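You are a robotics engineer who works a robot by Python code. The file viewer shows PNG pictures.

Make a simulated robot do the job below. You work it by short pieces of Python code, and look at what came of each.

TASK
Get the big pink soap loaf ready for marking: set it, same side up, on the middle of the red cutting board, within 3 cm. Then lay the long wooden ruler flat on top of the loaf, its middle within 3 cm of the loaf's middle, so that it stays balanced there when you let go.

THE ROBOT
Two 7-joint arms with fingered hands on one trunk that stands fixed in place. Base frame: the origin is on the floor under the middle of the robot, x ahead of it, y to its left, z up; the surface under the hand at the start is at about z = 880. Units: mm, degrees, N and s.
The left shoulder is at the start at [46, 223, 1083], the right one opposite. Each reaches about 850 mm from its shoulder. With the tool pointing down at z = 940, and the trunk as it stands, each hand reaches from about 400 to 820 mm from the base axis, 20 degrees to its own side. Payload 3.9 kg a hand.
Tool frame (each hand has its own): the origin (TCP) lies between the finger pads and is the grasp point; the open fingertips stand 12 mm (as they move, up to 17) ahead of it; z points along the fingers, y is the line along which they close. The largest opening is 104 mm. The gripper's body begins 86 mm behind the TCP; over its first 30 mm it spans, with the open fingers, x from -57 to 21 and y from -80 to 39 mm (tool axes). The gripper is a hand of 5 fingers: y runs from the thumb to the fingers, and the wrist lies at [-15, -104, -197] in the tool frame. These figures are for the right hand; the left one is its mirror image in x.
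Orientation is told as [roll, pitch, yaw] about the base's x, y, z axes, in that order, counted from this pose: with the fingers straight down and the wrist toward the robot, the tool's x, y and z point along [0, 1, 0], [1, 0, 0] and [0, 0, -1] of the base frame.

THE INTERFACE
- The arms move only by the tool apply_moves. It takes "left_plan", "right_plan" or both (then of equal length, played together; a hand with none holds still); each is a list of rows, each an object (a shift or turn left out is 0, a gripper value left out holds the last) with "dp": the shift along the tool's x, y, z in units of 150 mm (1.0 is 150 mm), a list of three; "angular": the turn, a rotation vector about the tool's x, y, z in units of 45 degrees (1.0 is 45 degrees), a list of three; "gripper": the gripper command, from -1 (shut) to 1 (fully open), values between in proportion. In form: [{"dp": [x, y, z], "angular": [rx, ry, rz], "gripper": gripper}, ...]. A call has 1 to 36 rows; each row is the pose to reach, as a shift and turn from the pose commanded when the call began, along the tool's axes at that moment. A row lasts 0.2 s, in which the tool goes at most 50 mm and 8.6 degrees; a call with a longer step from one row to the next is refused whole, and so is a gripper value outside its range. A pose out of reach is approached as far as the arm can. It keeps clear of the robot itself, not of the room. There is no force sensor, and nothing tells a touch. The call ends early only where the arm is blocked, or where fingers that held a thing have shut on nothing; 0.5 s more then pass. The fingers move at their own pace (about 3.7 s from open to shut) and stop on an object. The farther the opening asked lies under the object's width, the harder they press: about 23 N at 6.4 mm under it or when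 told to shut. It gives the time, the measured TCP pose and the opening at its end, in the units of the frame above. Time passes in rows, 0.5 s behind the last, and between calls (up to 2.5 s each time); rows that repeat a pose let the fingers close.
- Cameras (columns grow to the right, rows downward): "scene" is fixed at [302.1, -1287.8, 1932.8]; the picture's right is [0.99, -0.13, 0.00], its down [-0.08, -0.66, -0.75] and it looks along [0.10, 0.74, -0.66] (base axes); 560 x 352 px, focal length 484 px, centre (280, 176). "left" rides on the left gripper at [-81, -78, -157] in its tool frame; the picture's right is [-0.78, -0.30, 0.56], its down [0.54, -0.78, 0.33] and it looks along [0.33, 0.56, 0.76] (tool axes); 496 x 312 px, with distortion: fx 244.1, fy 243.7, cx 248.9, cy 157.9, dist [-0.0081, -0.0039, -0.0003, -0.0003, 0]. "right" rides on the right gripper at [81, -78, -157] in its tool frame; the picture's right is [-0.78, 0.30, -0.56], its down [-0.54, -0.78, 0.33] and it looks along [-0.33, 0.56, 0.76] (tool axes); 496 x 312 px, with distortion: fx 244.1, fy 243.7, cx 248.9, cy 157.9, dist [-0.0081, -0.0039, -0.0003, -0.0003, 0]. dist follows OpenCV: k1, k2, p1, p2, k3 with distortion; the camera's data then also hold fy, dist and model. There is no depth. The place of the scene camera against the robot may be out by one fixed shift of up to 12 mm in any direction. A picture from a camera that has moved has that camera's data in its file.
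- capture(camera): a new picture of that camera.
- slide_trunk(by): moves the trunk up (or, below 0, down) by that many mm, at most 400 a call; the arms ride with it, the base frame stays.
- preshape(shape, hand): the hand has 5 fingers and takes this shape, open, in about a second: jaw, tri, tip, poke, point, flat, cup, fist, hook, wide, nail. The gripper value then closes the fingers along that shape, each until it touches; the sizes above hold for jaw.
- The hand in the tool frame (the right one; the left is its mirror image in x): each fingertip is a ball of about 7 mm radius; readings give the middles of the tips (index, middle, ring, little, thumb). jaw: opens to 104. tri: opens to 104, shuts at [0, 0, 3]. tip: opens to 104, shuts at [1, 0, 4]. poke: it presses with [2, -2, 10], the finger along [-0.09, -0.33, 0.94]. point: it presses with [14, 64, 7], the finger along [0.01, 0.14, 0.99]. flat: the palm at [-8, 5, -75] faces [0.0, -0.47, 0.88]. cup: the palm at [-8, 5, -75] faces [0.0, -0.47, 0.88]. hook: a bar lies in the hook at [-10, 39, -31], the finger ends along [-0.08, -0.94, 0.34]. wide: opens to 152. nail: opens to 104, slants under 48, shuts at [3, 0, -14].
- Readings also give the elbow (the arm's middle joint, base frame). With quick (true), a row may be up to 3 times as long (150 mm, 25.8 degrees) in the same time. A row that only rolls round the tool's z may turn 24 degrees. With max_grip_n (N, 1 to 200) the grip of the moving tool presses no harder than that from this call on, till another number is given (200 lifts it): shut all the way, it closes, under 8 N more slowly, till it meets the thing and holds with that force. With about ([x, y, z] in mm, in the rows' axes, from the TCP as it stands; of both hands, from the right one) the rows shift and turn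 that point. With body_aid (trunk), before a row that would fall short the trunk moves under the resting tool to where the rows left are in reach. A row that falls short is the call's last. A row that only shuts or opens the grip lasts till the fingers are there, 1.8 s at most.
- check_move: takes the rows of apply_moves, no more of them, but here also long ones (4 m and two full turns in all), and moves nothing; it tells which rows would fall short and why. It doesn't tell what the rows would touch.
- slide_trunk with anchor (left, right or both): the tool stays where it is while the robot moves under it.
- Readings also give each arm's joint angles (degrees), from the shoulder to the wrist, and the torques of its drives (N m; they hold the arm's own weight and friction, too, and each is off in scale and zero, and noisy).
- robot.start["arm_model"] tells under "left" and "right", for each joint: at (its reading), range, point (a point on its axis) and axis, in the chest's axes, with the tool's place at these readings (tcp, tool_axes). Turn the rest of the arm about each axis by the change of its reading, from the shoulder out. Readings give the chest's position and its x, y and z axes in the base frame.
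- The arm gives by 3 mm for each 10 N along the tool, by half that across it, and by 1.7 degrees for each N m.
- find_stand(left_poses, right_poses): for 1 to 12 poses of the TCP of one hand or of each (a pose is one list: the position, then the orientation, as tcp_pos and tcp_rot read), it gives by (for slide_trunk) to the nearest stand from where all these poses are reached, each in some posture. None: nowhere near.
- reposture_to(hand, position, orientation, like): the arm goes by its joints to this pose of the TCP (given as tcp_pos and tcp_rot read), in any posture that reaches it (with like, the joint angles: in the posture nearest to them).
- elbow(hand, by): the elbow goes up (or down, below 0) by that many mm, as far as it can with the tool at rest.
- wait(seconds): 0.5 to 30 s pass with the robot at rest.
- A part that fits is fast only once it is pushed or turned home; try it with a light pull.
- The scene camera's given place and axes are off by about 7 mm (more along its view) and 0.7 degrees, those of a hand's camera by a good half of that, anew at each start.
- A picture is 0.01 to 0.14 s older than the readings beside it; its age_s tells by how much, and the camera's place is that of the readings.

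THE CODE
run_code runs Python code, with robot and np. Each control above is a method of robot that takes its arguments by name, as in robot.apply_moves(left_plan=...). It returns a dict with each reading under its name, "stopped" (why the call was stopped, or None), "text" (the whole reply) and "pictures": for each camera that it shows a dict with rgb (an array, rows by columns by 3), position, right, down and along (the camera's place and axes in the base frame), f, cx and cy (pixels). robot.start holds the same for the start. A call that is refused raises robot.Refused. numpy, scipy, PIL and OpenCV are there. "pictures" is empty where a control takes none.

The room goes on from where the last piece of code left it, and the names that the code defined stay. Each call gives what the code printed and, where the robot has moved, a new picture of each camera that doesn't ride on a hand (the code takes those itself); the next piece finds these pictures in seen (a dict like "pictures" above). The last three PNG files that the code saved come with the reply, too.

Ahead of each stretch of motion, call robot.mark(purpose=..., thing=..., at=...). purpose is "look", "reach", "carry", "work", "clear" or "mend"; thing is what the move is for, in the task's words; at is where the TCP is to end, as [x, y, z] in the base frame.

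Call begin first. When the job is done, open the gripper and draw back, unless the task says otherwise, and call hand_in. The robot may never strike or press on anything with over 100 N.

Request:
begin()

```text
The code runs in /workdir/runs/start0.
t: 0.0
left_tcp_pos: [430.0, -79.9, 1155.3]
left_tcp_rot: [0.0, 0.0, 0.1]
left_opening: 103.5
left_shape: jaw
left_fingertips: [[-6.1, 58.1, 2.9], [11.0, 59.1, 3.4], [27.7, 60.2, -0.3], [43.1, 57.6, -19.2], [-0.4, -58.5, 1.8]]
left_joint angles: [128.3, 4.0, -74.3, 88.1, 83.4, -105.0, 82.7]
left_joint torques: [13.84, 3.0, 6.13, -3.19, -0.79, -0.01, 0.06]
left_elbow: [324.5, 226.6, 1259.1]
right_tcp_pos: [342.3, -456.4, 1186.6]
right_tcp_rot: [-0.1, 0.1, 0.0]
right_opening: 103.7
right_shape: jaw
right_fingertips: [[6.7, 58.0, 2.5], [-10.4, 58.8, 4.4], [-28.8, 59.1, -0.4], [-42.7, 56.7, -18.9], [0.0, -58.0, 1.7]]
right_joint angles: [36.9, 111.9, 11.5, 100.9, 112.0, -89.3, 14.3]
right_joint torques: [4.51, 11.09, 6.39, -3.48, -0.06, 0.73, -0.03]
right_elbow: [-2.0, -527.1, 1204.3]
trunk travel left (down, up): [-204.0, 187.0]
chest position: [7.9, -2.5, 1087.9]
chest axes: [[0.992, 0.0003, -0.1259], [0.0, 1.0, 0.0023], [0.1259, -0.0023, 0.992]]
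at 0 s; pictures: scene
```

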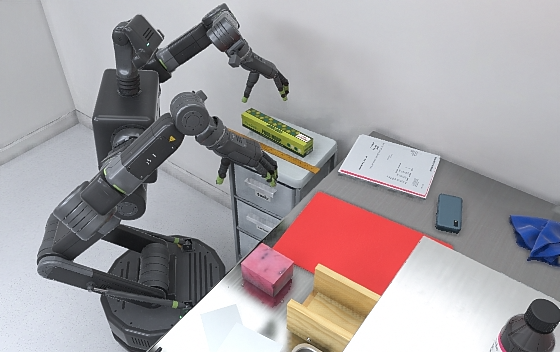

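```python
from PIL import Image
import cv2
print(robot.start.keys())
def save(p,name,s=2):
    im=Image.fromarray(p['rgb']); im=im.resize((im.width*s,im.height*s),Image.LANCZOS); im.save(name)
P={}
for c in ['scene','left','right']:
    r=robot.capture(camera=c); p=r['pictures'][c]; P[c]=p
    print({k:v for k,v in p.items() if k!='rgb'})
    save(p,c+'.png',3)
print(robot.start['arm_model'])
```

```text
dict_keys(['stopped', 'text', 't', 'left_tcp_pos', 'left_tcp_rot', 'left_opening', 'left_shape', 'left_fingertips', 'left_joint angles', 'left_joint torques', 'left_elbow', 'right_tcp_pos', 'right_tcp_rot', 'right_opening', 'right_shape', 'right_fingertips', 'right_joint angles', 'right_joint torques', 'right_elbow', 'trunk travel left (down, up)', 'chest position', 'chest axes', 'pictures', 'arm_model'])
{'position': array([  302.1, -1287.8,  1932.8]), 'right': array([ 0.9918, -0.1276,  0.    ]), 'down': array([-0.0843, -0.6555, -0.7505]), 'along': array([ 0.0957,  0.7443, -0.6609]), 'f': 483.6, 'cx': 280.0, 'cy': 176.0, 'age_s': 0.048}
{'position': array([ 352.1, -160.6, 1311.5]), 'right': array([-0.2949, -0.776 , -0.5574]), 'down': array([-0.777 ,  0.5344, -0.3328]), 'along': array([ 0.556 ,  0.335 , -0.7607]), 'f': 244.1, 'cx': 248.9, 'cy': 157.9, 'fy': 243.7, 'dist': array([-0.0081, -0.0039, -0.0003, -0.0003,  0.    ]), 'model': 'radial', 'age_s': 0.015}
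{'position': array([ 263. , -374.8, 1344.6]), 'right': array([ 0.297 , -0.7761,  0.5563]), 'down': array([-0.7768, -0.5352, -0.3318]), 'along': array([ 0.5553, -0.3335, -0.7618]), 'f': 244.1, 'cx': 248.9, 'cy': 157.9, 'fy': 243.7, 'dist': array([-0.0081, -0.0039, -0.0003, -0.0003,  0.    ]), 'model': 'radial', 'age_s': 0.032}
{'left': {'at': [128.33, 3.95, -74.28, 88.15, 83.43, -104.98, 82.67], 'range': [[-66.0, 170.0], [-23.0, 147.0], [-147.0, 147.0], [2.0, 144.0], [-164.0, 164.0], [-115.0, 115.0], [-172.0, 172.0]], 'point': [[39.5, 156.1, 0.2], [39.5, 225.6, 0.0], [116.4, 232.5, 60.9], [293.5, 229.4, 207.9], [300.4, 138.8, 246.8], [281.7, -58.0, 303.5], [320.0, -58.1, 264.1]], 'axis': [[-0.0003, -1.0, 0.0023], [-0.6205, 0.002, 0.7842], [-0.7823, -0.0701, -0.6189], [0.6119, -0.2722, -0.7426], [0.0911, 0.9569, -0.2758], [-0.7105, -0.1316, -0.6912], [-0.6976, 0.0028, 0.7165]], 'slides': [False, False, False, False, False, False, False], 'tcp': [410.1, -73.7, 121.0], 'tool_axes': [[-0.0009, 1.0, -0.0048], [0.992, 0.0015, 0.1259], [0.1259, -0.0046, -0.992]]}, 'right': {'at': [36.9, 111.94, 11.53, 100.87, 111.99, -89.35, 14.29], 'range': [[-66.0, 170.0], [-23.0, 147.0], [-147.0, 147.0], [2.0, 144.0], [-164.0, 164.0], [-115.0, 115.0], [-172.0, 172.0]], 'point': [[39.4, -151.0, 0.9], [39.4, -220.5, 1.1], [17.3, -311.6, 30.6], [-20.8, -522.6, 114.4], [45.3, -516.4, 187.6], [189.7, -465.0, 324.7], [228.0, -465.2, 285.2]], 'axis': [[-0.0003, -1.0, 0.0023], [-0.7994, -0.0012, -0.6008], [-0.2247, -0.9268, 0.3008], [-0.7057, 0.3677, 0.6057], [0.7023, 0.2496, 0.6667], [0.1771, -0.9683, 0.176], [0.6975, -0.0027, -0.7166]], 'slides': [False, False, False, False, False, False, False], 'tcp': [318.1, -450.7, 142.1], 'tool_axes': [[-0.0002, 1.0, -0.004], [0.9921, 0.0007, 0.1257], [0.1257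, -0.0039, -0.9921]]}}
at 0 s; pictures: scene.png, left.png, right.png
```

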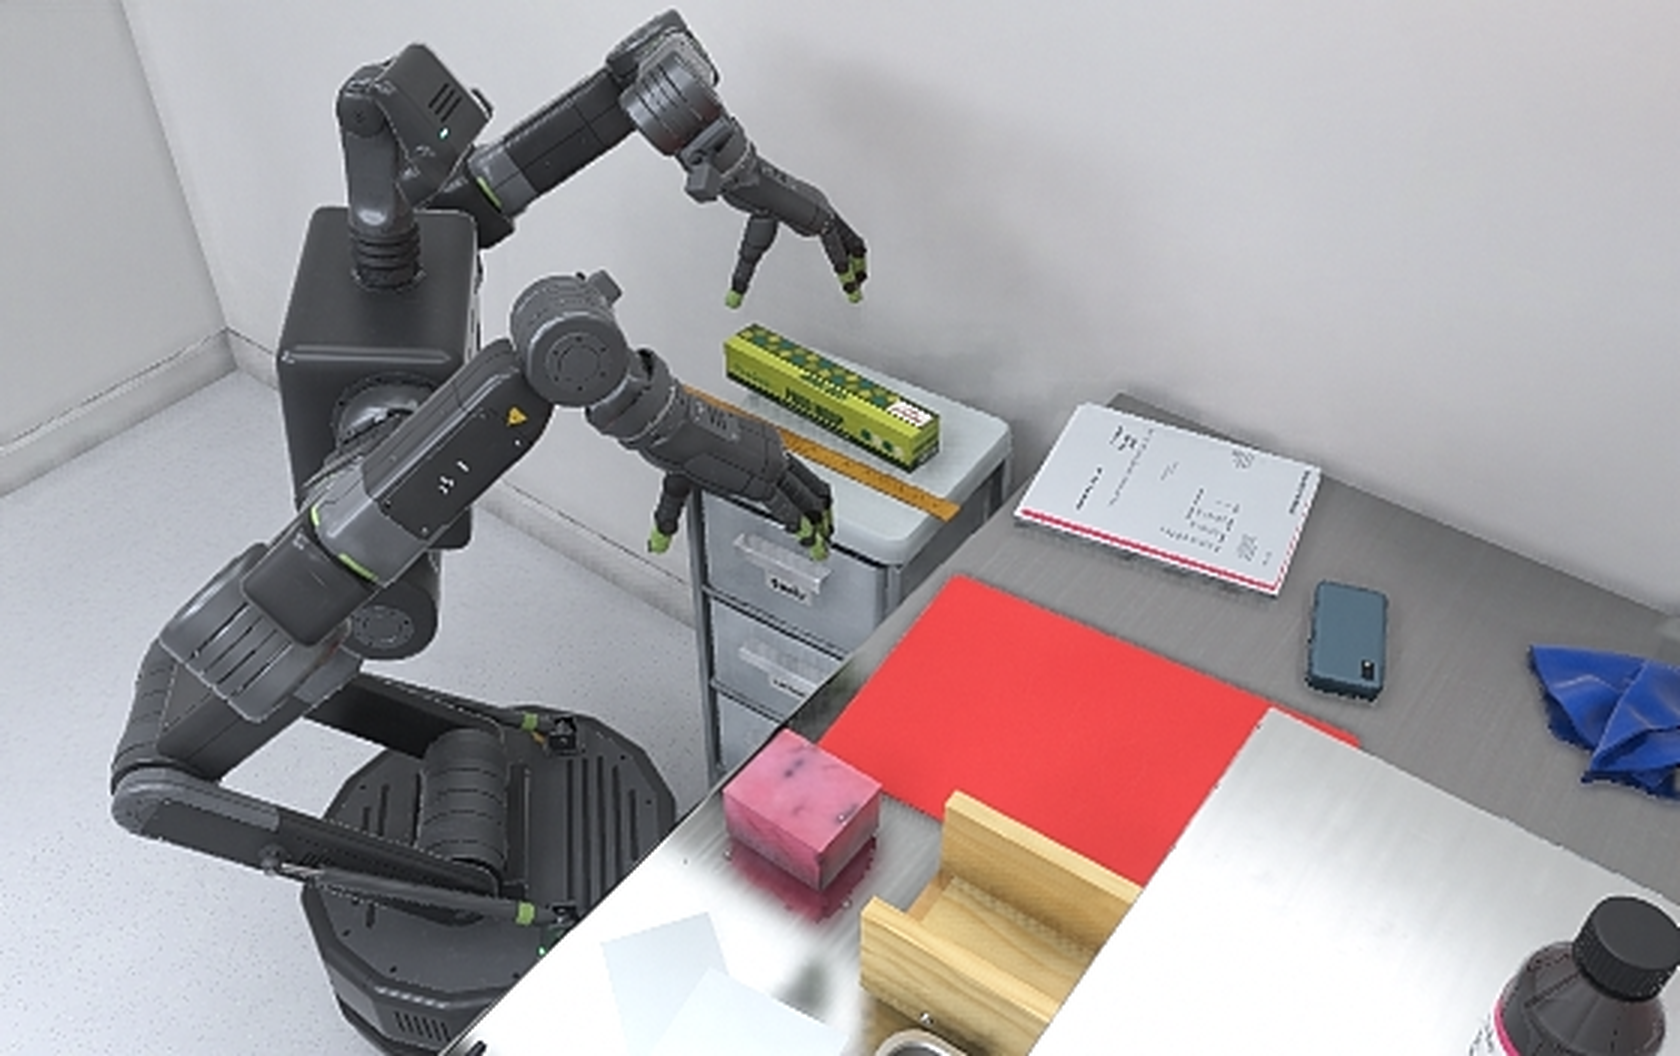

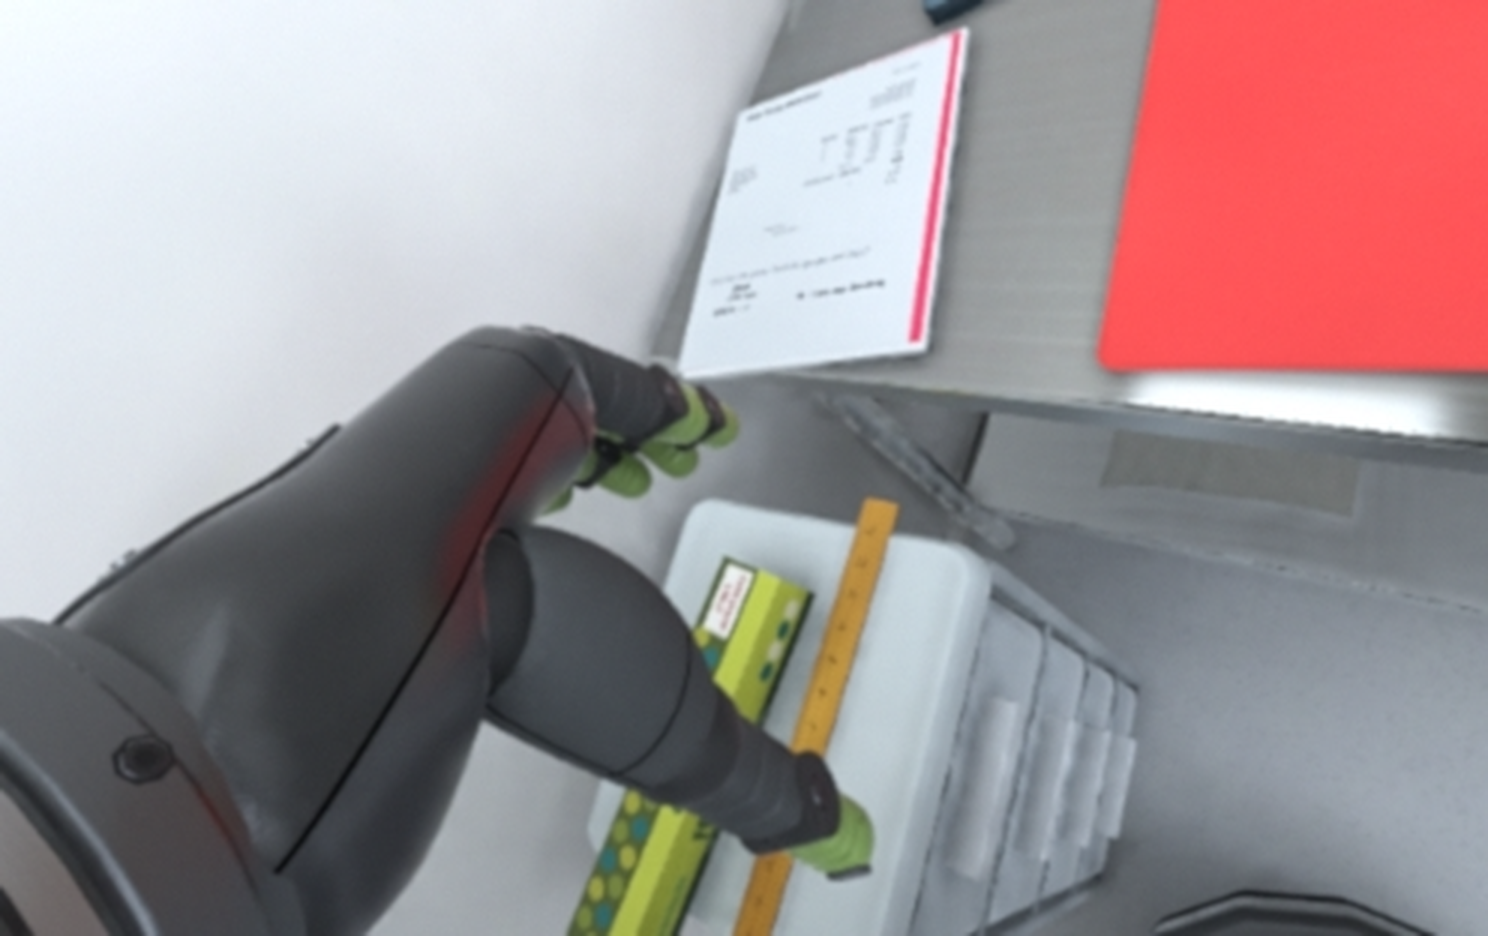

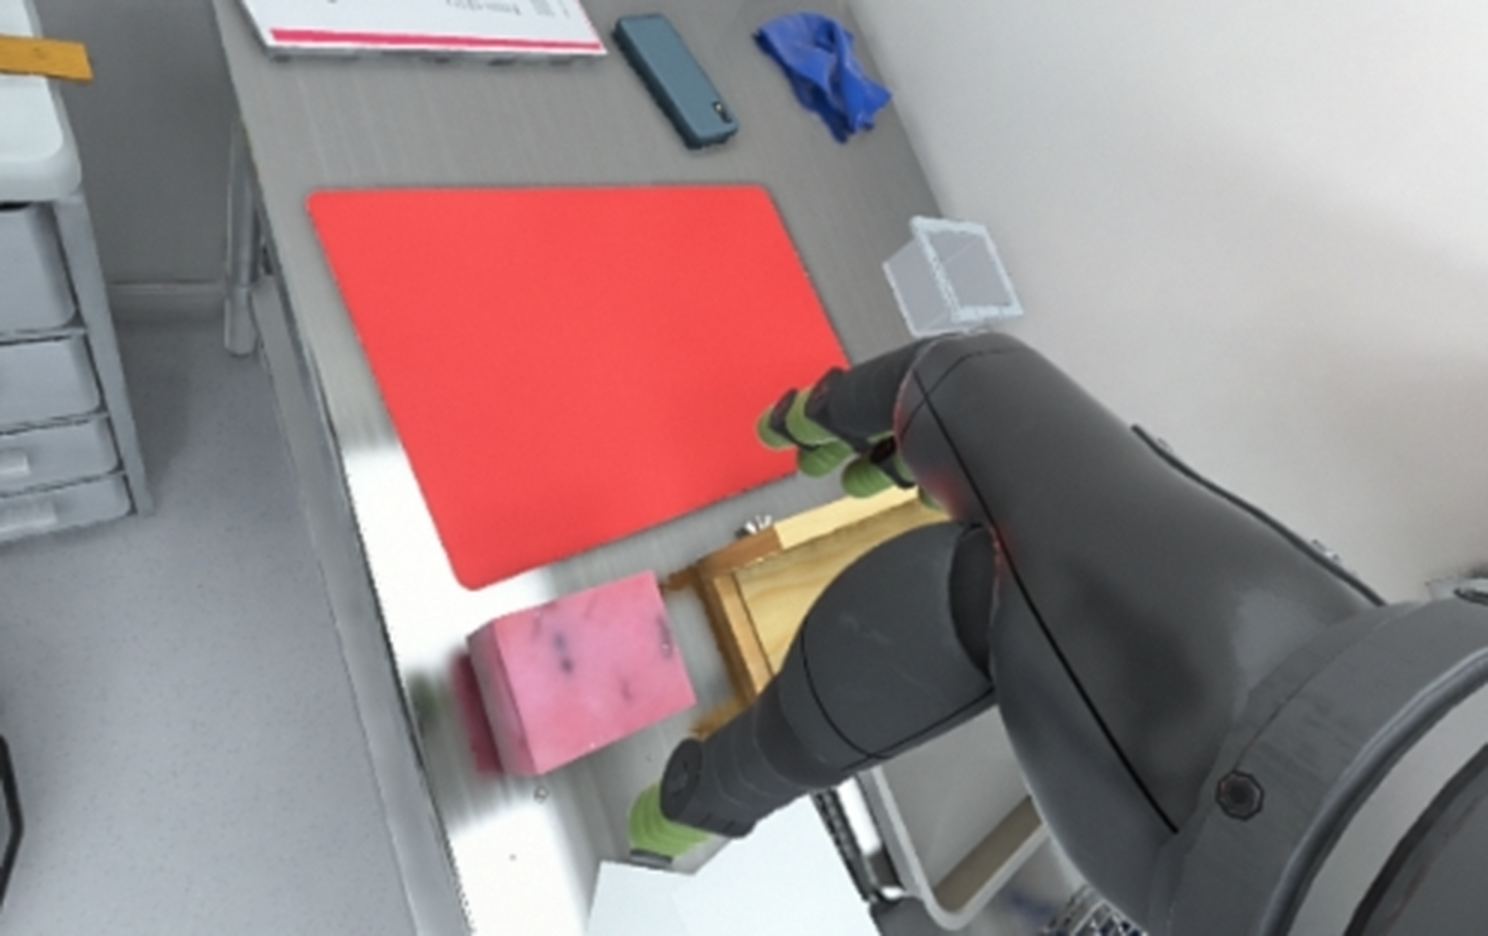

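```python
def ray(p,u,v):
    fx=p['f']; fy=p.get('fy',fx)
    if 'dist' in p:
        K=np.array([[fx,0,p['cx']],[0,fy,p['cy']],[0,0,1.]])
        x,y=cv2.undistortPoints(np.array([[[u,v]]],float),K,np.array(p['dist'],float))[0,0]
    else:
        x=(u-p['cx'])/fx; y=(v-p['cy'])/fy
    d=x*np.array(p['right'])+y*np.array(p['down'])+np.array(p['along'])
    return np.array(p['position'],float), d/np.linalg.norm(d)
def onz(p,u,v,z):
    o,d=ray(p,u,v); return o+d*(z-o[2])/d[2]
def tri(obs):
    A=np.zeros((3,3));b=np.zeros(3);R=[]
    for p,u,v in obs:
        o,d=ray(p,u,v);M=np.eye(3)-np.outer(d,d);A+=M;b+=M@o;R.append((M,o))
    X=np.linalg.solve(A,b)
    return X.round(1),[round(float(np.linalg.norm(M@(X-o))),1) for M,o in R]
def proj(p,X):
    X=np.array(X,float)-p['position']
    x=X@p['right']/(X@p['along']);y=X@p['down']/(X@p['along'])
    if 'dist' in p:
        k1,k2,p1,p2,k3=p['dist'];r2=x*x+y*y
        c=1+k1*r2+k2*r2*r2
        x,y=x*c+2*p1*x*y+p2*(r2+2*x*x),y*c+p1*(r2+2*y*y)+2*p2*x*y
    return np.array([p['cx']+p['f']*x,p['cy']+p.get('fy',p['f'])*y])
def s3(u,v,s=3): return ((u+.5)/s-.5,(v+.5)/s-.5)
S,L,R=P['scene'],P['left'],P['right']
print('board near-left',tri([(S,*s3(953,572)),(L,*s3(1096,370)),(R,*s3(303,190))]))
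print('board far-left',tri([(S,*s3(1358,740)),(R,*s3(765,183))]))
print('loaf top', tri([(S,*s3(784,729)),(R,*s3(492,620))]),tri([(S,*s3(882,786)),(R,*s3(654,571))]),tri([(S,*s3(821,851)),(R,*s3(696,703))]),tri([(S,*s3(722,790)),(R,*s3(538,774))]))
print('ruler end',tri([(S,*s3(960,506)),(L,*s3(865,497)),(R,*s3(86,44))]),tri([(S,*s3(949,523)),(L,*s3(899,502)),(R,*s3(94,80))]))
print('paper',tri([(S,*s3(1014,517)),(L,*s3(926,351)),(R,*s3(268,46))]))
for n,(u,v) in dict(nl=(303,190),fl=(765,183),nr=(465,593)).items(): print(n,onz(R,*s3(u,v),885))
def crop(p,box,name,s=8):
    im=Image.fromarray(p['rgb']).crop(box); im.resize((im.width*s,im.height*s),Image.BICUBIC).save(name)
crop(S,(200,90,360,200),'a.png');crop(S,(220,220,400,352),'b.png');crop(R,(130,160,290,290),'c.png')
```

```text
board near-left (array([ 564.9, -212.1,  907. ]), [7.6, 7.1, 6.4])
board far-left (array([ 890.7, -475.4,  899. ]), [2.2, 2.2])
loaf top (array([ 367.9, -440.7,  954.2]), [8.3, 8.3]) (array([ 442.5, -512.4,  951.4]), [6.2, 6.2]) (array([ 383.9, -570.8,  948.1]), [6.6, 6.6]) (array([ 310.2, -499.1,  949.5]), [9.3, 9.3])
ruler end (array([606. , -46. , 850.8]), [6.3, 8.0, 7.2]) (array([590.8, -63.8, 843.6]), [7.2, 7.8, 5.2])
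paper (array([ 642.4, -139. ,  910.1]), [4.7, 5.7, 5.4])
nl [ 583.76619978 -209.56157336  885.        ]
fl [ 913.95181267 -477.8443519   885.        ]
nr [ 403.28909815 -428.43032465  885.        ]
at 0 s; pictures: a.png, b.png, c.png
```

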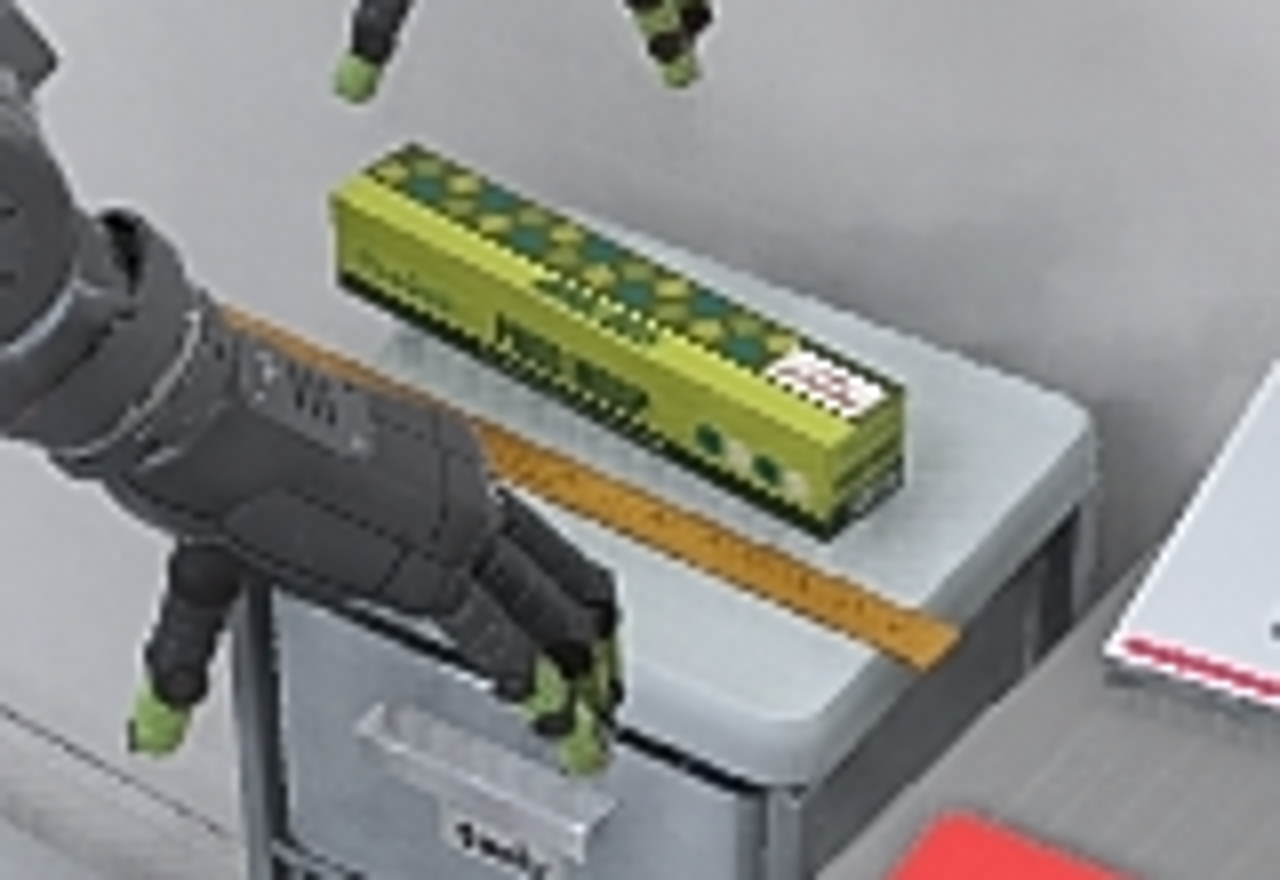

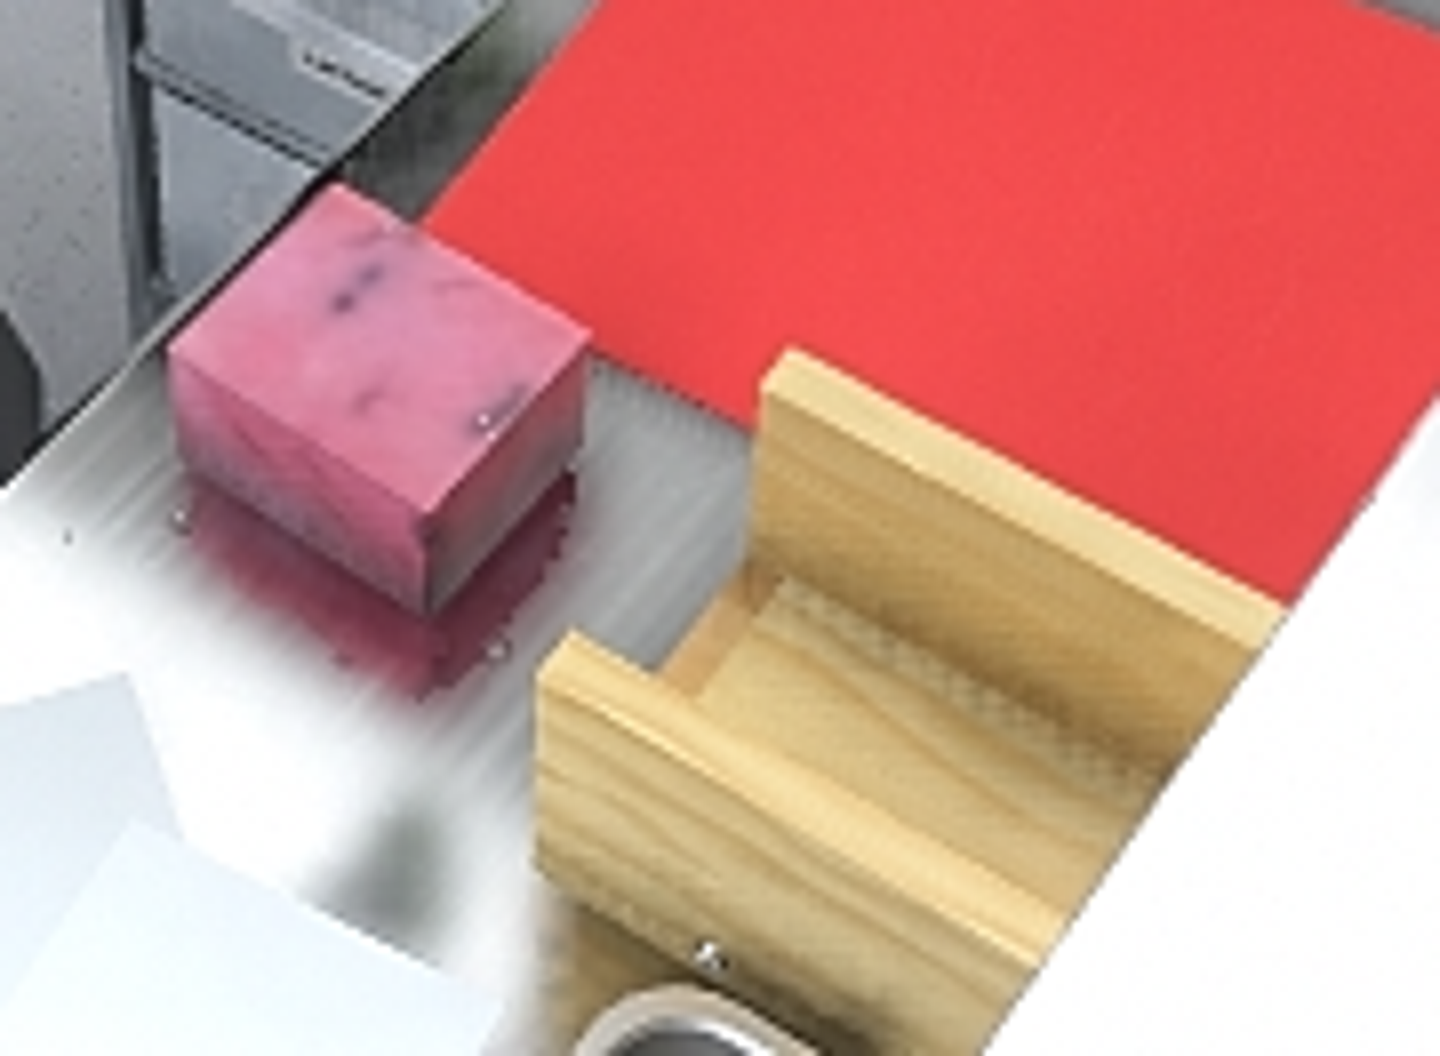

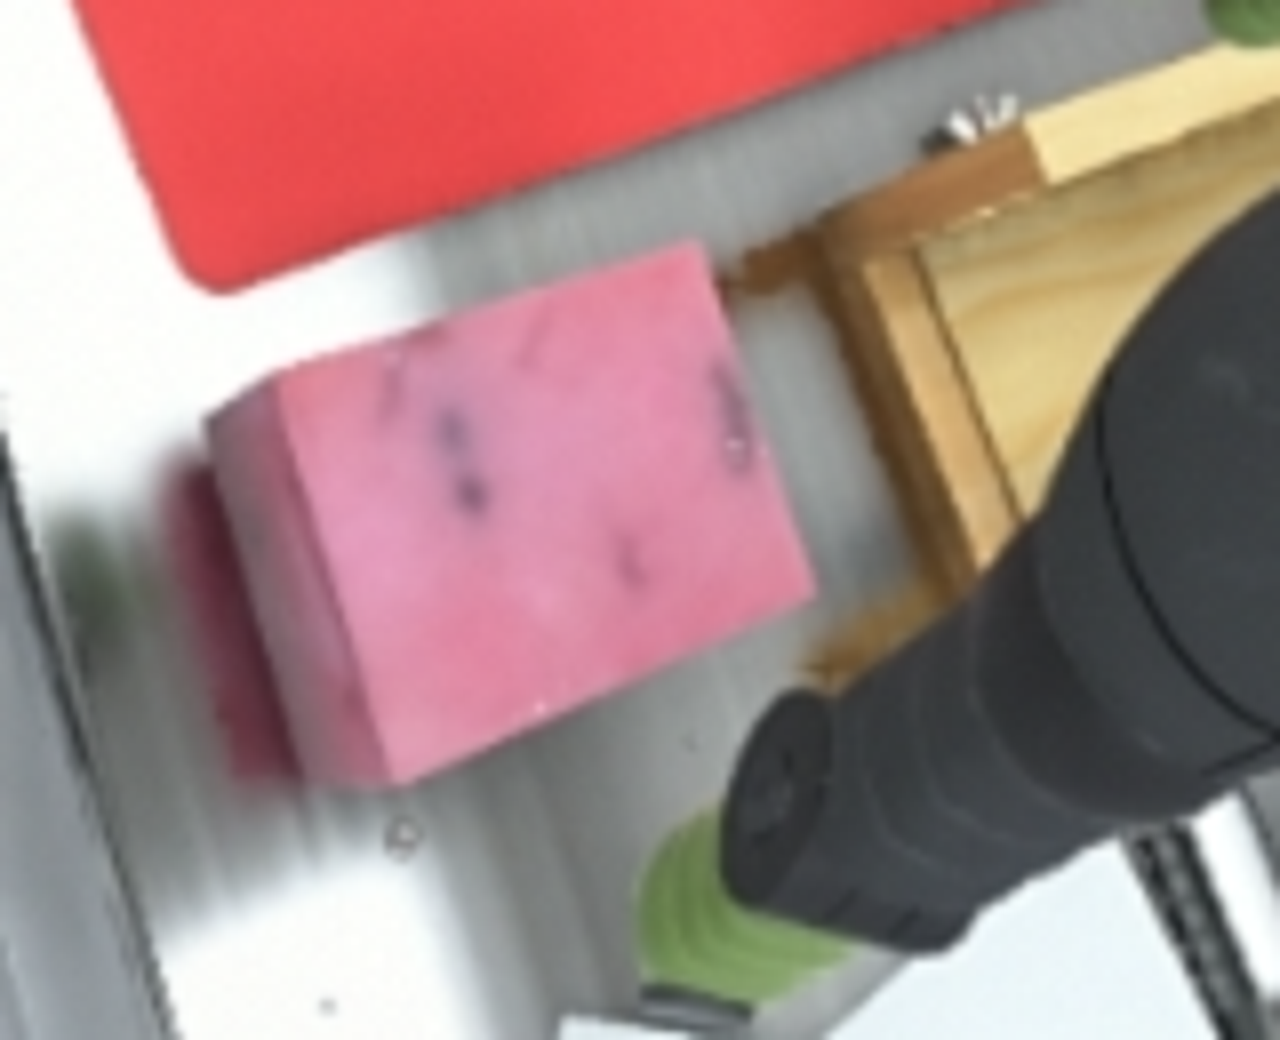

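```python
for z in range(1000,1650,50):
    a=onz(S,*s3(1270,707),z); b=onz(S,*s3(1030,1050),z); c=onz(S,*s3(1680,935),z)
    print(z,a.round(),b.round(),c.round(),proj(R,a).round(),proj(R,b).round(),proj(R,c).round())
print('table far edge',onz(R,*s3(850,0),890),onz(R,*s3(940,210),890))
print('table near edge',onz(R,*s3(215,0),890),onz(R,*s3(470,930),890))
from scipy.spatial.transform import Rotation as Rot
B=np.array([[0,1,0],[1,0,0],[0,0,-1.]]).T
def Rm(rpy): return Rot.from_euler('xyz',rpy,degrees=True).as_matrix()@B
st=robot.start
for h in ['left','right']:
    for t in st[h+'_fingertips']:
        X=np.array(st[h+'_tcp_pos'])+Rm(st[h+'_tcp_rot'])@t
        print(h,X.round(1),proj(S,X).round(1),proj(P[h],X).round(1))
def overlay(p,pts,box,name,s=8,rad=None):
    im=np.array(Image.fromarray(p['rgb']).crop(box).resize(((box[2]-box[0])*s,(box[3]-box[1])*s),Image.BICUBIC))
    for X in pts:
        u,v=proj(p,X); c=(int((u-box[0]+.5)*s),int((v-box[1]+.5)*s))
        r=3 if rad is None else int(rad*p['f']/((np.array(X)-p['position'])@p['along'])*s)
        cv2.circle(im,c,r,(0,0,255),1)
    Image.fromarray(im).save(name)
tips=lambda r,h:[np.array(r[h+'_tcp_pos'])+Rm(r[h+'_tcp_rot'])@t for t in r[h+'_fingertips']]
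overlay(S,tips(st,'left')+tips(st,'right'),(200,70,310,200),'a.png',8,7)
overlay(L,tips(st,'left'),(160,100,320,312),'b.png',5,7)
overlay(R,tips(st,'right'),(180,100,340,312),'c.png',5,7)
```

```text
1000 [ 771. -512. 1000.] [ 497. -794. 1000.] [ 994. -766. 1000.] [276.  73.] [342. 230.] [349.  84.]
1050 [ 746. -554. 1050.] [ 487. -821. 1050.] [ 957. -794. 1050.] [301.  78.] [370. 237.] [368.  88.]
1100 [ 721. -595. 1100.] [ 476. -847. 1100.] [ 920. -822. 1100.] [330.  84.] [403. 246.] [390.  92.]
1150 [ 696. -637. 1150.] [ 466. -874. 1150.] [ 882. -850. 1150.] [363.  91.] [441. 256.] [415.  97.]
1200 [ 671. -678. 1200.] [ 455. -900. 1200.] [ 845. -878. 1200.] [402.  99.] [484. 268.] [443. 104.]
1250 [ 645. -720. 1250.] [ 445. -927. 1250.] [ 808. -906. 1250.] [448. 109.] [535. 281.] [477. 111.]
1300 [ 620. -762. 1300.] [ 434. -953. 1300.] [ 771. -934. 1300.] [503. 121.] [592. 296.] [516. 119.]
1350 [ 595. -803. 1350.] [ 424. -979. 1350.] [ 734. -962. 1350.] [567. 135.] [653. 310.] [562. 130.]
1400 [ 570. -845. 1400.] [  414. -1006.  1400.] [ 697. -990. 1400.] [641. 153.] [701. 319.] [616. 142.]
1450 [ 545. -886. 1450.] [  403. -1032.  1450.] [  660. -1018.  1450.] [713. 175.] [675. 302.] [676. 158.]
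1500 [ 520. -928. 1500.] [  393. -1059.  1500.] [  623. -1046.  1500.] [717. 193.] [310. 177.] [726. 176.]
1550 [ 495. -969. 1550.] [  382. -1085.  1550.] [  586. -1074.  1550.] [307. 163.] [-1694.  -451.] [703. 190.]
1600 [  469. -1011.  1600.] [  372. -1112.  1600.] [  549. -1102.  1600.] [-2786.  -259.] [-13952.  -4123.] [267. 159.]
table far edge [1336.05668859 -465.8471432   890.        ] [1103.24671728 -690.30748518  890.        ]
table near edge [666.83939746 -94.29578541 890.        ] [ 245.86483673 -518.26211705  890.        ]
left [ 488.1  -85.9 1152.4] [290.5 102.2] [238.6 143.8]
left [ 489.1  -68.8 1151.9] [290.   99.2] [224.7 153.4]
left [ 490.2  -52.1 1155.6] [289.6  95.2] [208.9 160.6]
left [ 487.5  -36.7 1174.5] [288.1  87.1] [183.  165.1]
left [ 371.5  -80.4 1153.5] [251.  103.7] [279.9 281.6]
right [ 400.3 -449.7 1184. ] [275.9 177.9] [259.3 143.4]
right [ 401.1 -466.8 1182.1] [277.2 183.3] [272.2 153.6]
right [ 401.4 -485.2 1186.9] [278.3 187.1] [289.7 161.9]
right [ 399.  -499.1 1205.5] [278.  185.3] [313.9 165.5]
right [ 284.3 -456.4 1185. ] [226.2 183.7] [219.9 279.1]
at 0 s; pictures: a.png, b.png, c.png
```

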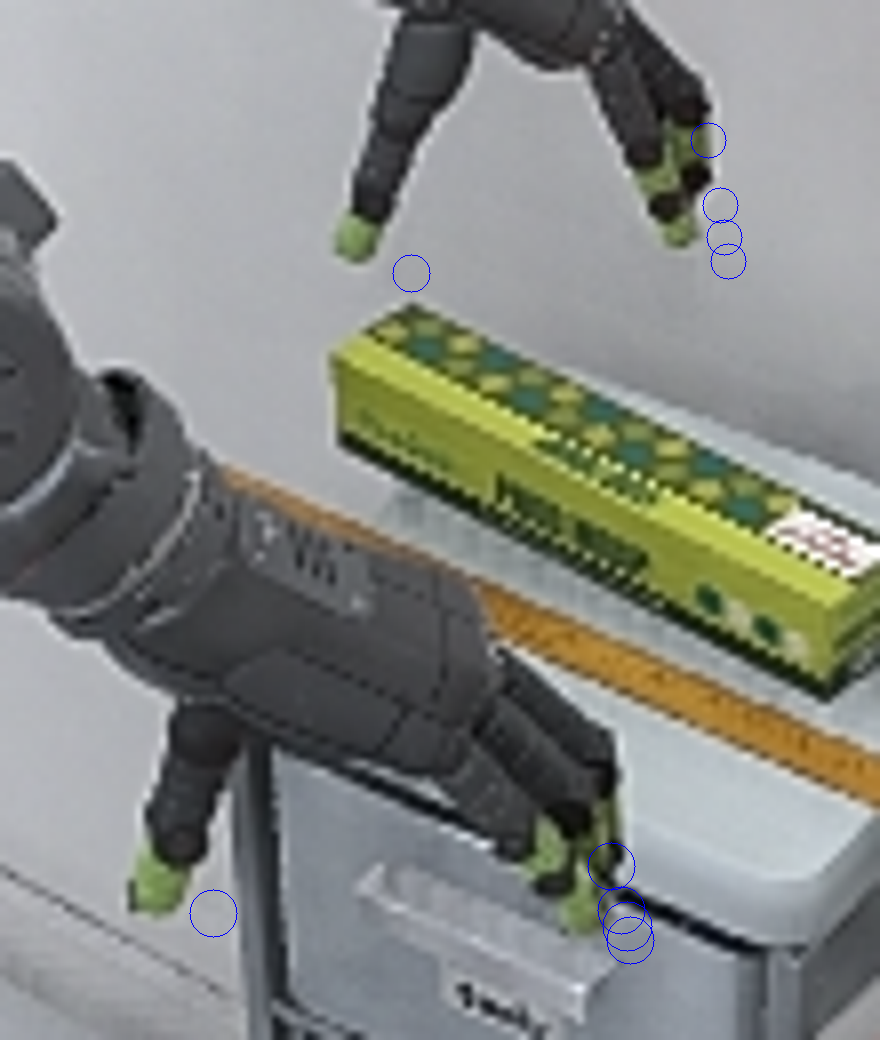

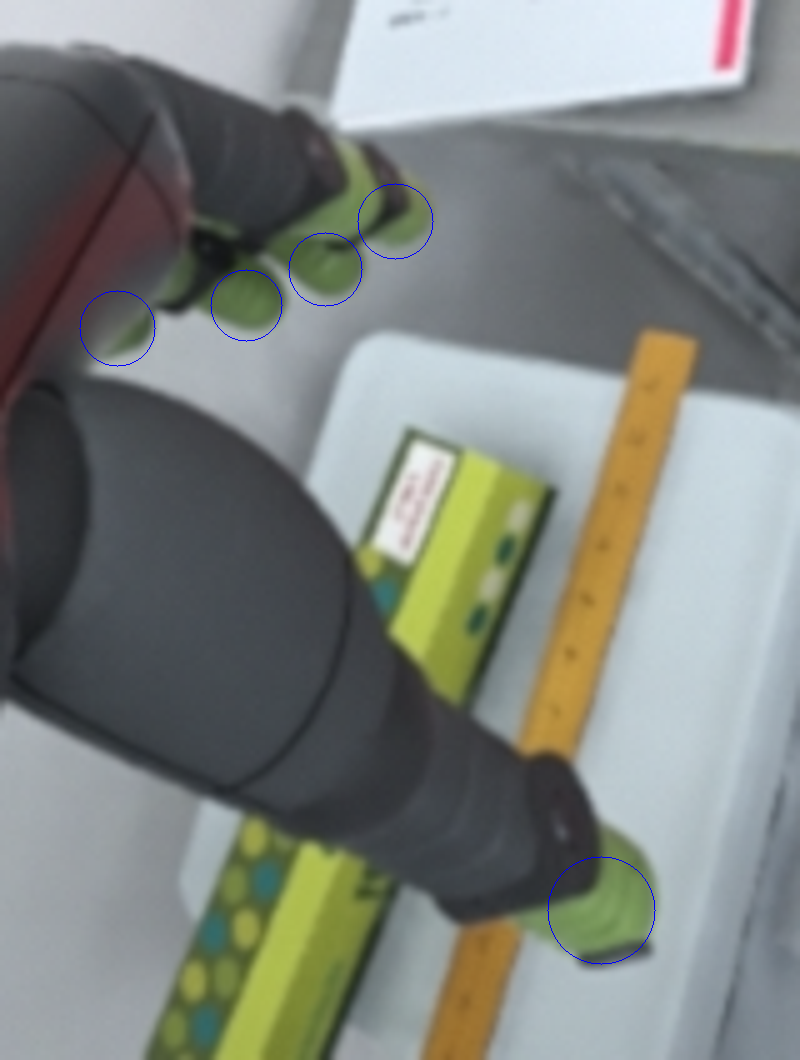

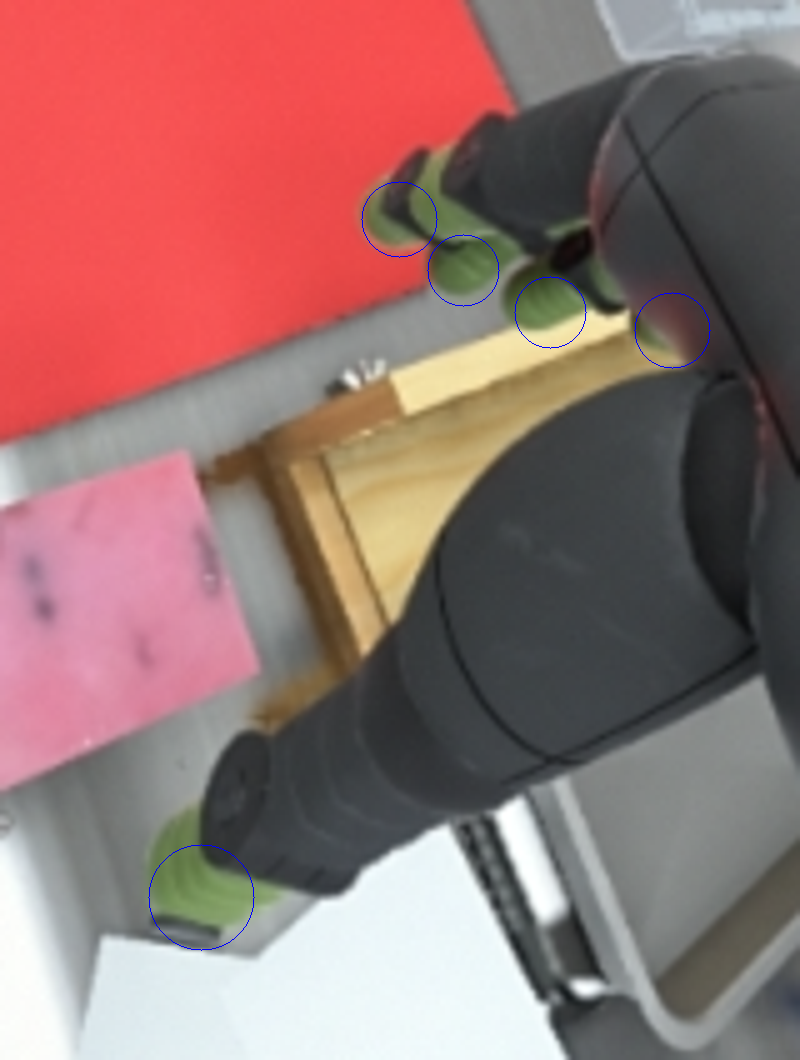

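```python
from scipy.optimize import least_squares
def cc(box,u,v,s=8): return (box[0]+(u+.5)/s-.5, box[1]+(v+.5)/s-.5)
PICS={'S0':('scene',S),'L0':('left',L),'R0':('right',R)}
def corr(p,e):
    q=dict(p); M=np.array([p['right'],p['down'],p['along']]).T
    q['position']=p['position']+M@e[:3]
    M2=M@Rot.from_rotvec(np.radians(e[3:])).as_matrix()
    q['right'],q['down'],q['along']=M2.T
    return q
bA=(200,90);bB=(220,220);bC=(130,160)
OBS={
 'lA':[('S0',*cc(bB,335,180)),('R0',*cc(bC,272,372))],
 'lB':[('S0',*cc(bB,594,333)),('R0',*cc(bC,698,238))],
 'lC':[('S0',*cc(bB,427,514)),('R0',*cc(bC,817,593))],
 'lD':[('S0',*cc(bB,166,347)),('R0',*cc(bC,397,787))],
 'lDb':[('S0',*cc(bB,182,462)),('R0',*cc(bC,312,785))],
 'spot':[('S0',*cc(bB,343,300)),('R0',*cc(bC,471,494))],
 'mit1':[('S0',*cc(bB,790,346)),('R0',*cc(bC,1024,124))],
 'mit2':[('S0',*cc(bB,762,382)),('R0',*cc(bC,1048,185))],
 'bnl':[('S0',*s3(953,571)),('L0',*s3(1096,370)),('R0',*s3(303,190))],
 'bfl':[('S0',*s3(1362,738)),('R0',*s3(765,183))],
 'r1':[('S0',*cc(bA,962,632)),('L0',*cc((160,100),644,328,5)),('R0',*s3(86,44))],
 'r2':[('S0',*cc(bA,928,671)),('L0',*cc((160,100),699,338,5)),('R0',*s3(94,80))],
 'pap':[('S0',*s3(1014,517)),('L0',*s3(926,351)),('R0',*s3(268,46))],
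 'pap2':[('S0',*s3(1278,595)),('L0',*s3(968,29)),('R0',*s3(606,53))],
 'pap3':[('S0',*s3(1321,468)),('L0',*s3(741,110))],
 'box1':[('S0',*cc(bA,905,385)),('L0',*cc((160,100),410,428,5))],
 'box2':[('S0',*cc(bA,828,543)),('L0',*cc((160,100),558,489,5))],
}
tl=tips(st,'left');tr=tips(st,'right')
KNOWN=[('S0',tl[4],*cc((200,70),357,241),1.),('S0',tl[0],*cc((200,70),679,230),1.),('S0',tr[4],*cc((200,70),158,888),1.),('S0',tr[2],*cc((200,70),580,912),1.5),
 ('L0',tl[0],*cc((160,100),397,212,5),1.5),('L0',tl[1],*cc((160,100),327,262,5),1.5),('L0',tl[2],*cc((160,100),249,297,5),1.5),('L0',tl[4],*cc((160,100),603,905,5),3),
 ('R0',tr[0],*cc((180,100),397,213,5),1.5),('R0',tr[1],*cc((180,100),463,262,5),1.5),('R0',tr[2],*cc((180,100),539,297,5),1.5),('R0',tr[4],*cc((180,100),200,887,5),3)]
PRI={'scene':np.array([8,8,11,.6,.6,.6]),'left':np.array([2.5,2.5,3.5,.35,.35,.35]),'right':np.array([2.5,2.5,3.5,.35,.35,.35])}
SAMEZ=[['lA','lB','lC','lD','spot'],['bnl','bfl'],['r1','r2'],['pap','pap2','pap3'],['mit1','mit2']]
def BA(verbose=True):
    global E,PT
    names=list(OBS); cams=list(PRI)
    x0=np.concatenate([np.zeros(18)]+[tri([(PICS[k][1],u,v) for k,u,v in OBS[n]])[0] for n in names])
    def f(x):
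        E={c:x[6*i:6*i+6] for i,c in enumerate(cams)}
        Q={k:corr(p,E[c]) for k,(c,p) in PICS.items()}
        pts={n:x[18+3*i:21+3*i] for i,n in enumerate(names)}
        r=[E[c]/PRI[c] for c in cams]
        for n in names:
            for k,u,v in OBS[n]: r.append((proj(Q[k],pts[n])-[u,v])/0.6)
        for k,X,u,v,s in KNOWN: r.append((proj(Q[k],X)-[u,v])/s)
        for g in SAMEZ:
            z=np.array([pts[n][2] for n in g]); r.append((z-z.mean())/0.5)
        return np.concatenate(r)
    s=least_squares(f,x0,loss='soft_l1',f_scale=2)
    x=s.x;E={c:x[6*i:6*i+6] for i,c in enumerate(cams)};PT={n:x[18+3*i:21+3*i] for i,n in enumerate(names)}
    sd=np.sqrt(np.diag(np.linalg.inv(s.jac.T@s.jac)))
    if verbose:
        print({c:e.round(2) for c,e in E.items()})
        for i,n in enumerate(names): print(n,PT[n].round(1),sd[18+3*i:21+3*i].round(1),[float(np.linalg.norm(proj(C(k),PT[n])-[u,v]).round(1)) for k,u,v in OBS[n]])
def C(k): return corr(PICS[k][1],E[PICS[k][0]])
BA()
```

```text
{'scene': array([-0.82,  1.06,  7.23, -0.39,  0.8 ,  0.18]), 'left': array([-0.53, -0.22,  0.24, -0.39,  0.04, -0.25]), 'right': array([ 0.31,  0.98, -3.98, -0.13, -0.  , -0.09])}
lA [ 378.3 -442.   937.4] [1.6 1.5 2.8] [0.3, 0.1]
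lB [ 453.4 -515.4  937.4] [1.9 1.8 2.8] [0.2, 0.1]
lC [ 391.6 -577.2  937.3] [1.8 2.1 2.8] [0.3, 0.2]
lD [ 317.4 -503.4  937.4] [1.6 1.7 2.8] [0.3, 0.2]
lDb [ 319.1 -504.1  877.8] [1.7 1.8 3.8] [0.0, 0.0]
spot [ 375.2 -491.6  937.4] [1.6 1.6 2.8] [0.1, 0.1]
mit1 [ 503.7 -564.7  982.5] [2.2 2.  2.6] [0.5, 0.4]
mit2 [ 492.7 -576.5  982.4] [2.1 2.1 2.6] [0.4, 0.4]
bnl [ 581.3 -208.2  883.5] [2.4 1.7 3.8] [0.5, 0.2, 0.5]
bfl [ 914.3 -479.5  883.4] [4.9 2.6 3.8] [0.3, 0.2]
r1 [629.6 -28.8 813.2] [3.3 3.3 5.4] [0.3, 0.1, 0.1]
r2 [609.4 -50.  813.2] [3.1 3.1 5.4] [0.3, 0.3, 0.2]
pap [ 662.3 -131.   885.9] [3.  2.3 4.2] [0.7, 0.3, 0.2]
pap2 [ 902.8 -289.3  885.9] [4.8 2.3 4.2] [0.3, 0.2, 0.2]
pap3 [1027.3 -101.3  886.1] [6.  3.5 4.2] [0.7, 0.6]
box1 [619.6  77.6 869.3] [4.1 5.2 6.8] [0.5, 0.3]
box2 [581.8  43.3 810.8] [3.5 4.7 7.1] [0.0, 0.0]
at 0 s; pictures: none, as the robot has not moved
```

```python
S0,L0,R0=C('S0'),C('L0'),C('R0')
def ortho(p,z,xr,yr,res=1.,name=None,grid=50):
    xs=np.arange(xr[1],xr[0],-res);ys=np.arange(yr[1],yr[0],-res)
    Y,X=np.meshgrid(ys,xs); W=np.stack([X,Y,np.full_like(X,z)],-1).reshape(-1,3)
    uv=proj(p,W).astype(np.float32)
    d=(W-p['position']); bad=(d@p['along'])/np.linalg.norm(d,axis=1)<0.55
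    uv[:,bad]=-10
    im=cv2.remap(p['rgb'],uv[0].reshape(X.shape),uv[1].reshape(X.shape),cv2.INTER_CUBIC)
    raw=im.copy()
    if name:
        for x in range(int(np.ceil(xr[0]/grid)*grid),int(xr[1]),grid):
            r=int(round((xr[1]-x)/res)); cv2.putText(im,str(x),(2,r),0,.4,(0,0,255))
            for y in range(int(np.ceil(yr[0]/grid)*grid),int(yr[1]),grid):
                c=int(round((yr[1]-y)/res)); cv2.drawMarker(im,(c,r),(0,0,255),0,5)
        for y in range(int(np.ceil(yr[0]/grid)*grid),int(yr[1]),grid):
            cv2.putText(im,str(y),(int((yr[1]-y)/res),12),0,.4,(0,0,255))
        Image.fromarray(im).save(name)
    return raw,X,Y
for p in (R0,S0):
    im,X,Y=ortho(p,883.5,(250,1000),(-800,-100),1.,'a.png' if p is R0 else None)
    i=im.astype(int); m=((i[...,0]-i[...,1]>90)&(abs(i[...,2]-i[...,1])<18)).astype(np.uint8)
    n,lab,stt,_=cv2.connectedComponentsWithStats(cv2.morphologyEx(m,cv2.MORPH_OPEN,np.ones((5,5))))
    k=1+stt[1:,4].argmax(); pts=np.stack([X[lab==k],Y[lab==k]],1).astype(np.float32)
    print(cv2.minAreaRect(pts))
ortho(L0,813,(150,750),(-200,400),.6,'b.png');ortho(S0,813,(150,750),(-200,400),.6,'c.png');
```

```text
((653.9436645507812, -453.60546875), (285.67681884765625, 425.59332275390625), 50.538639068603516)
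((622.8460693359375, -429.39239501953125), (287.6430358886719, 343.1902160644531), 50.469093322753906)
at 0 s; pictures: a.png, b.png, c.png
```

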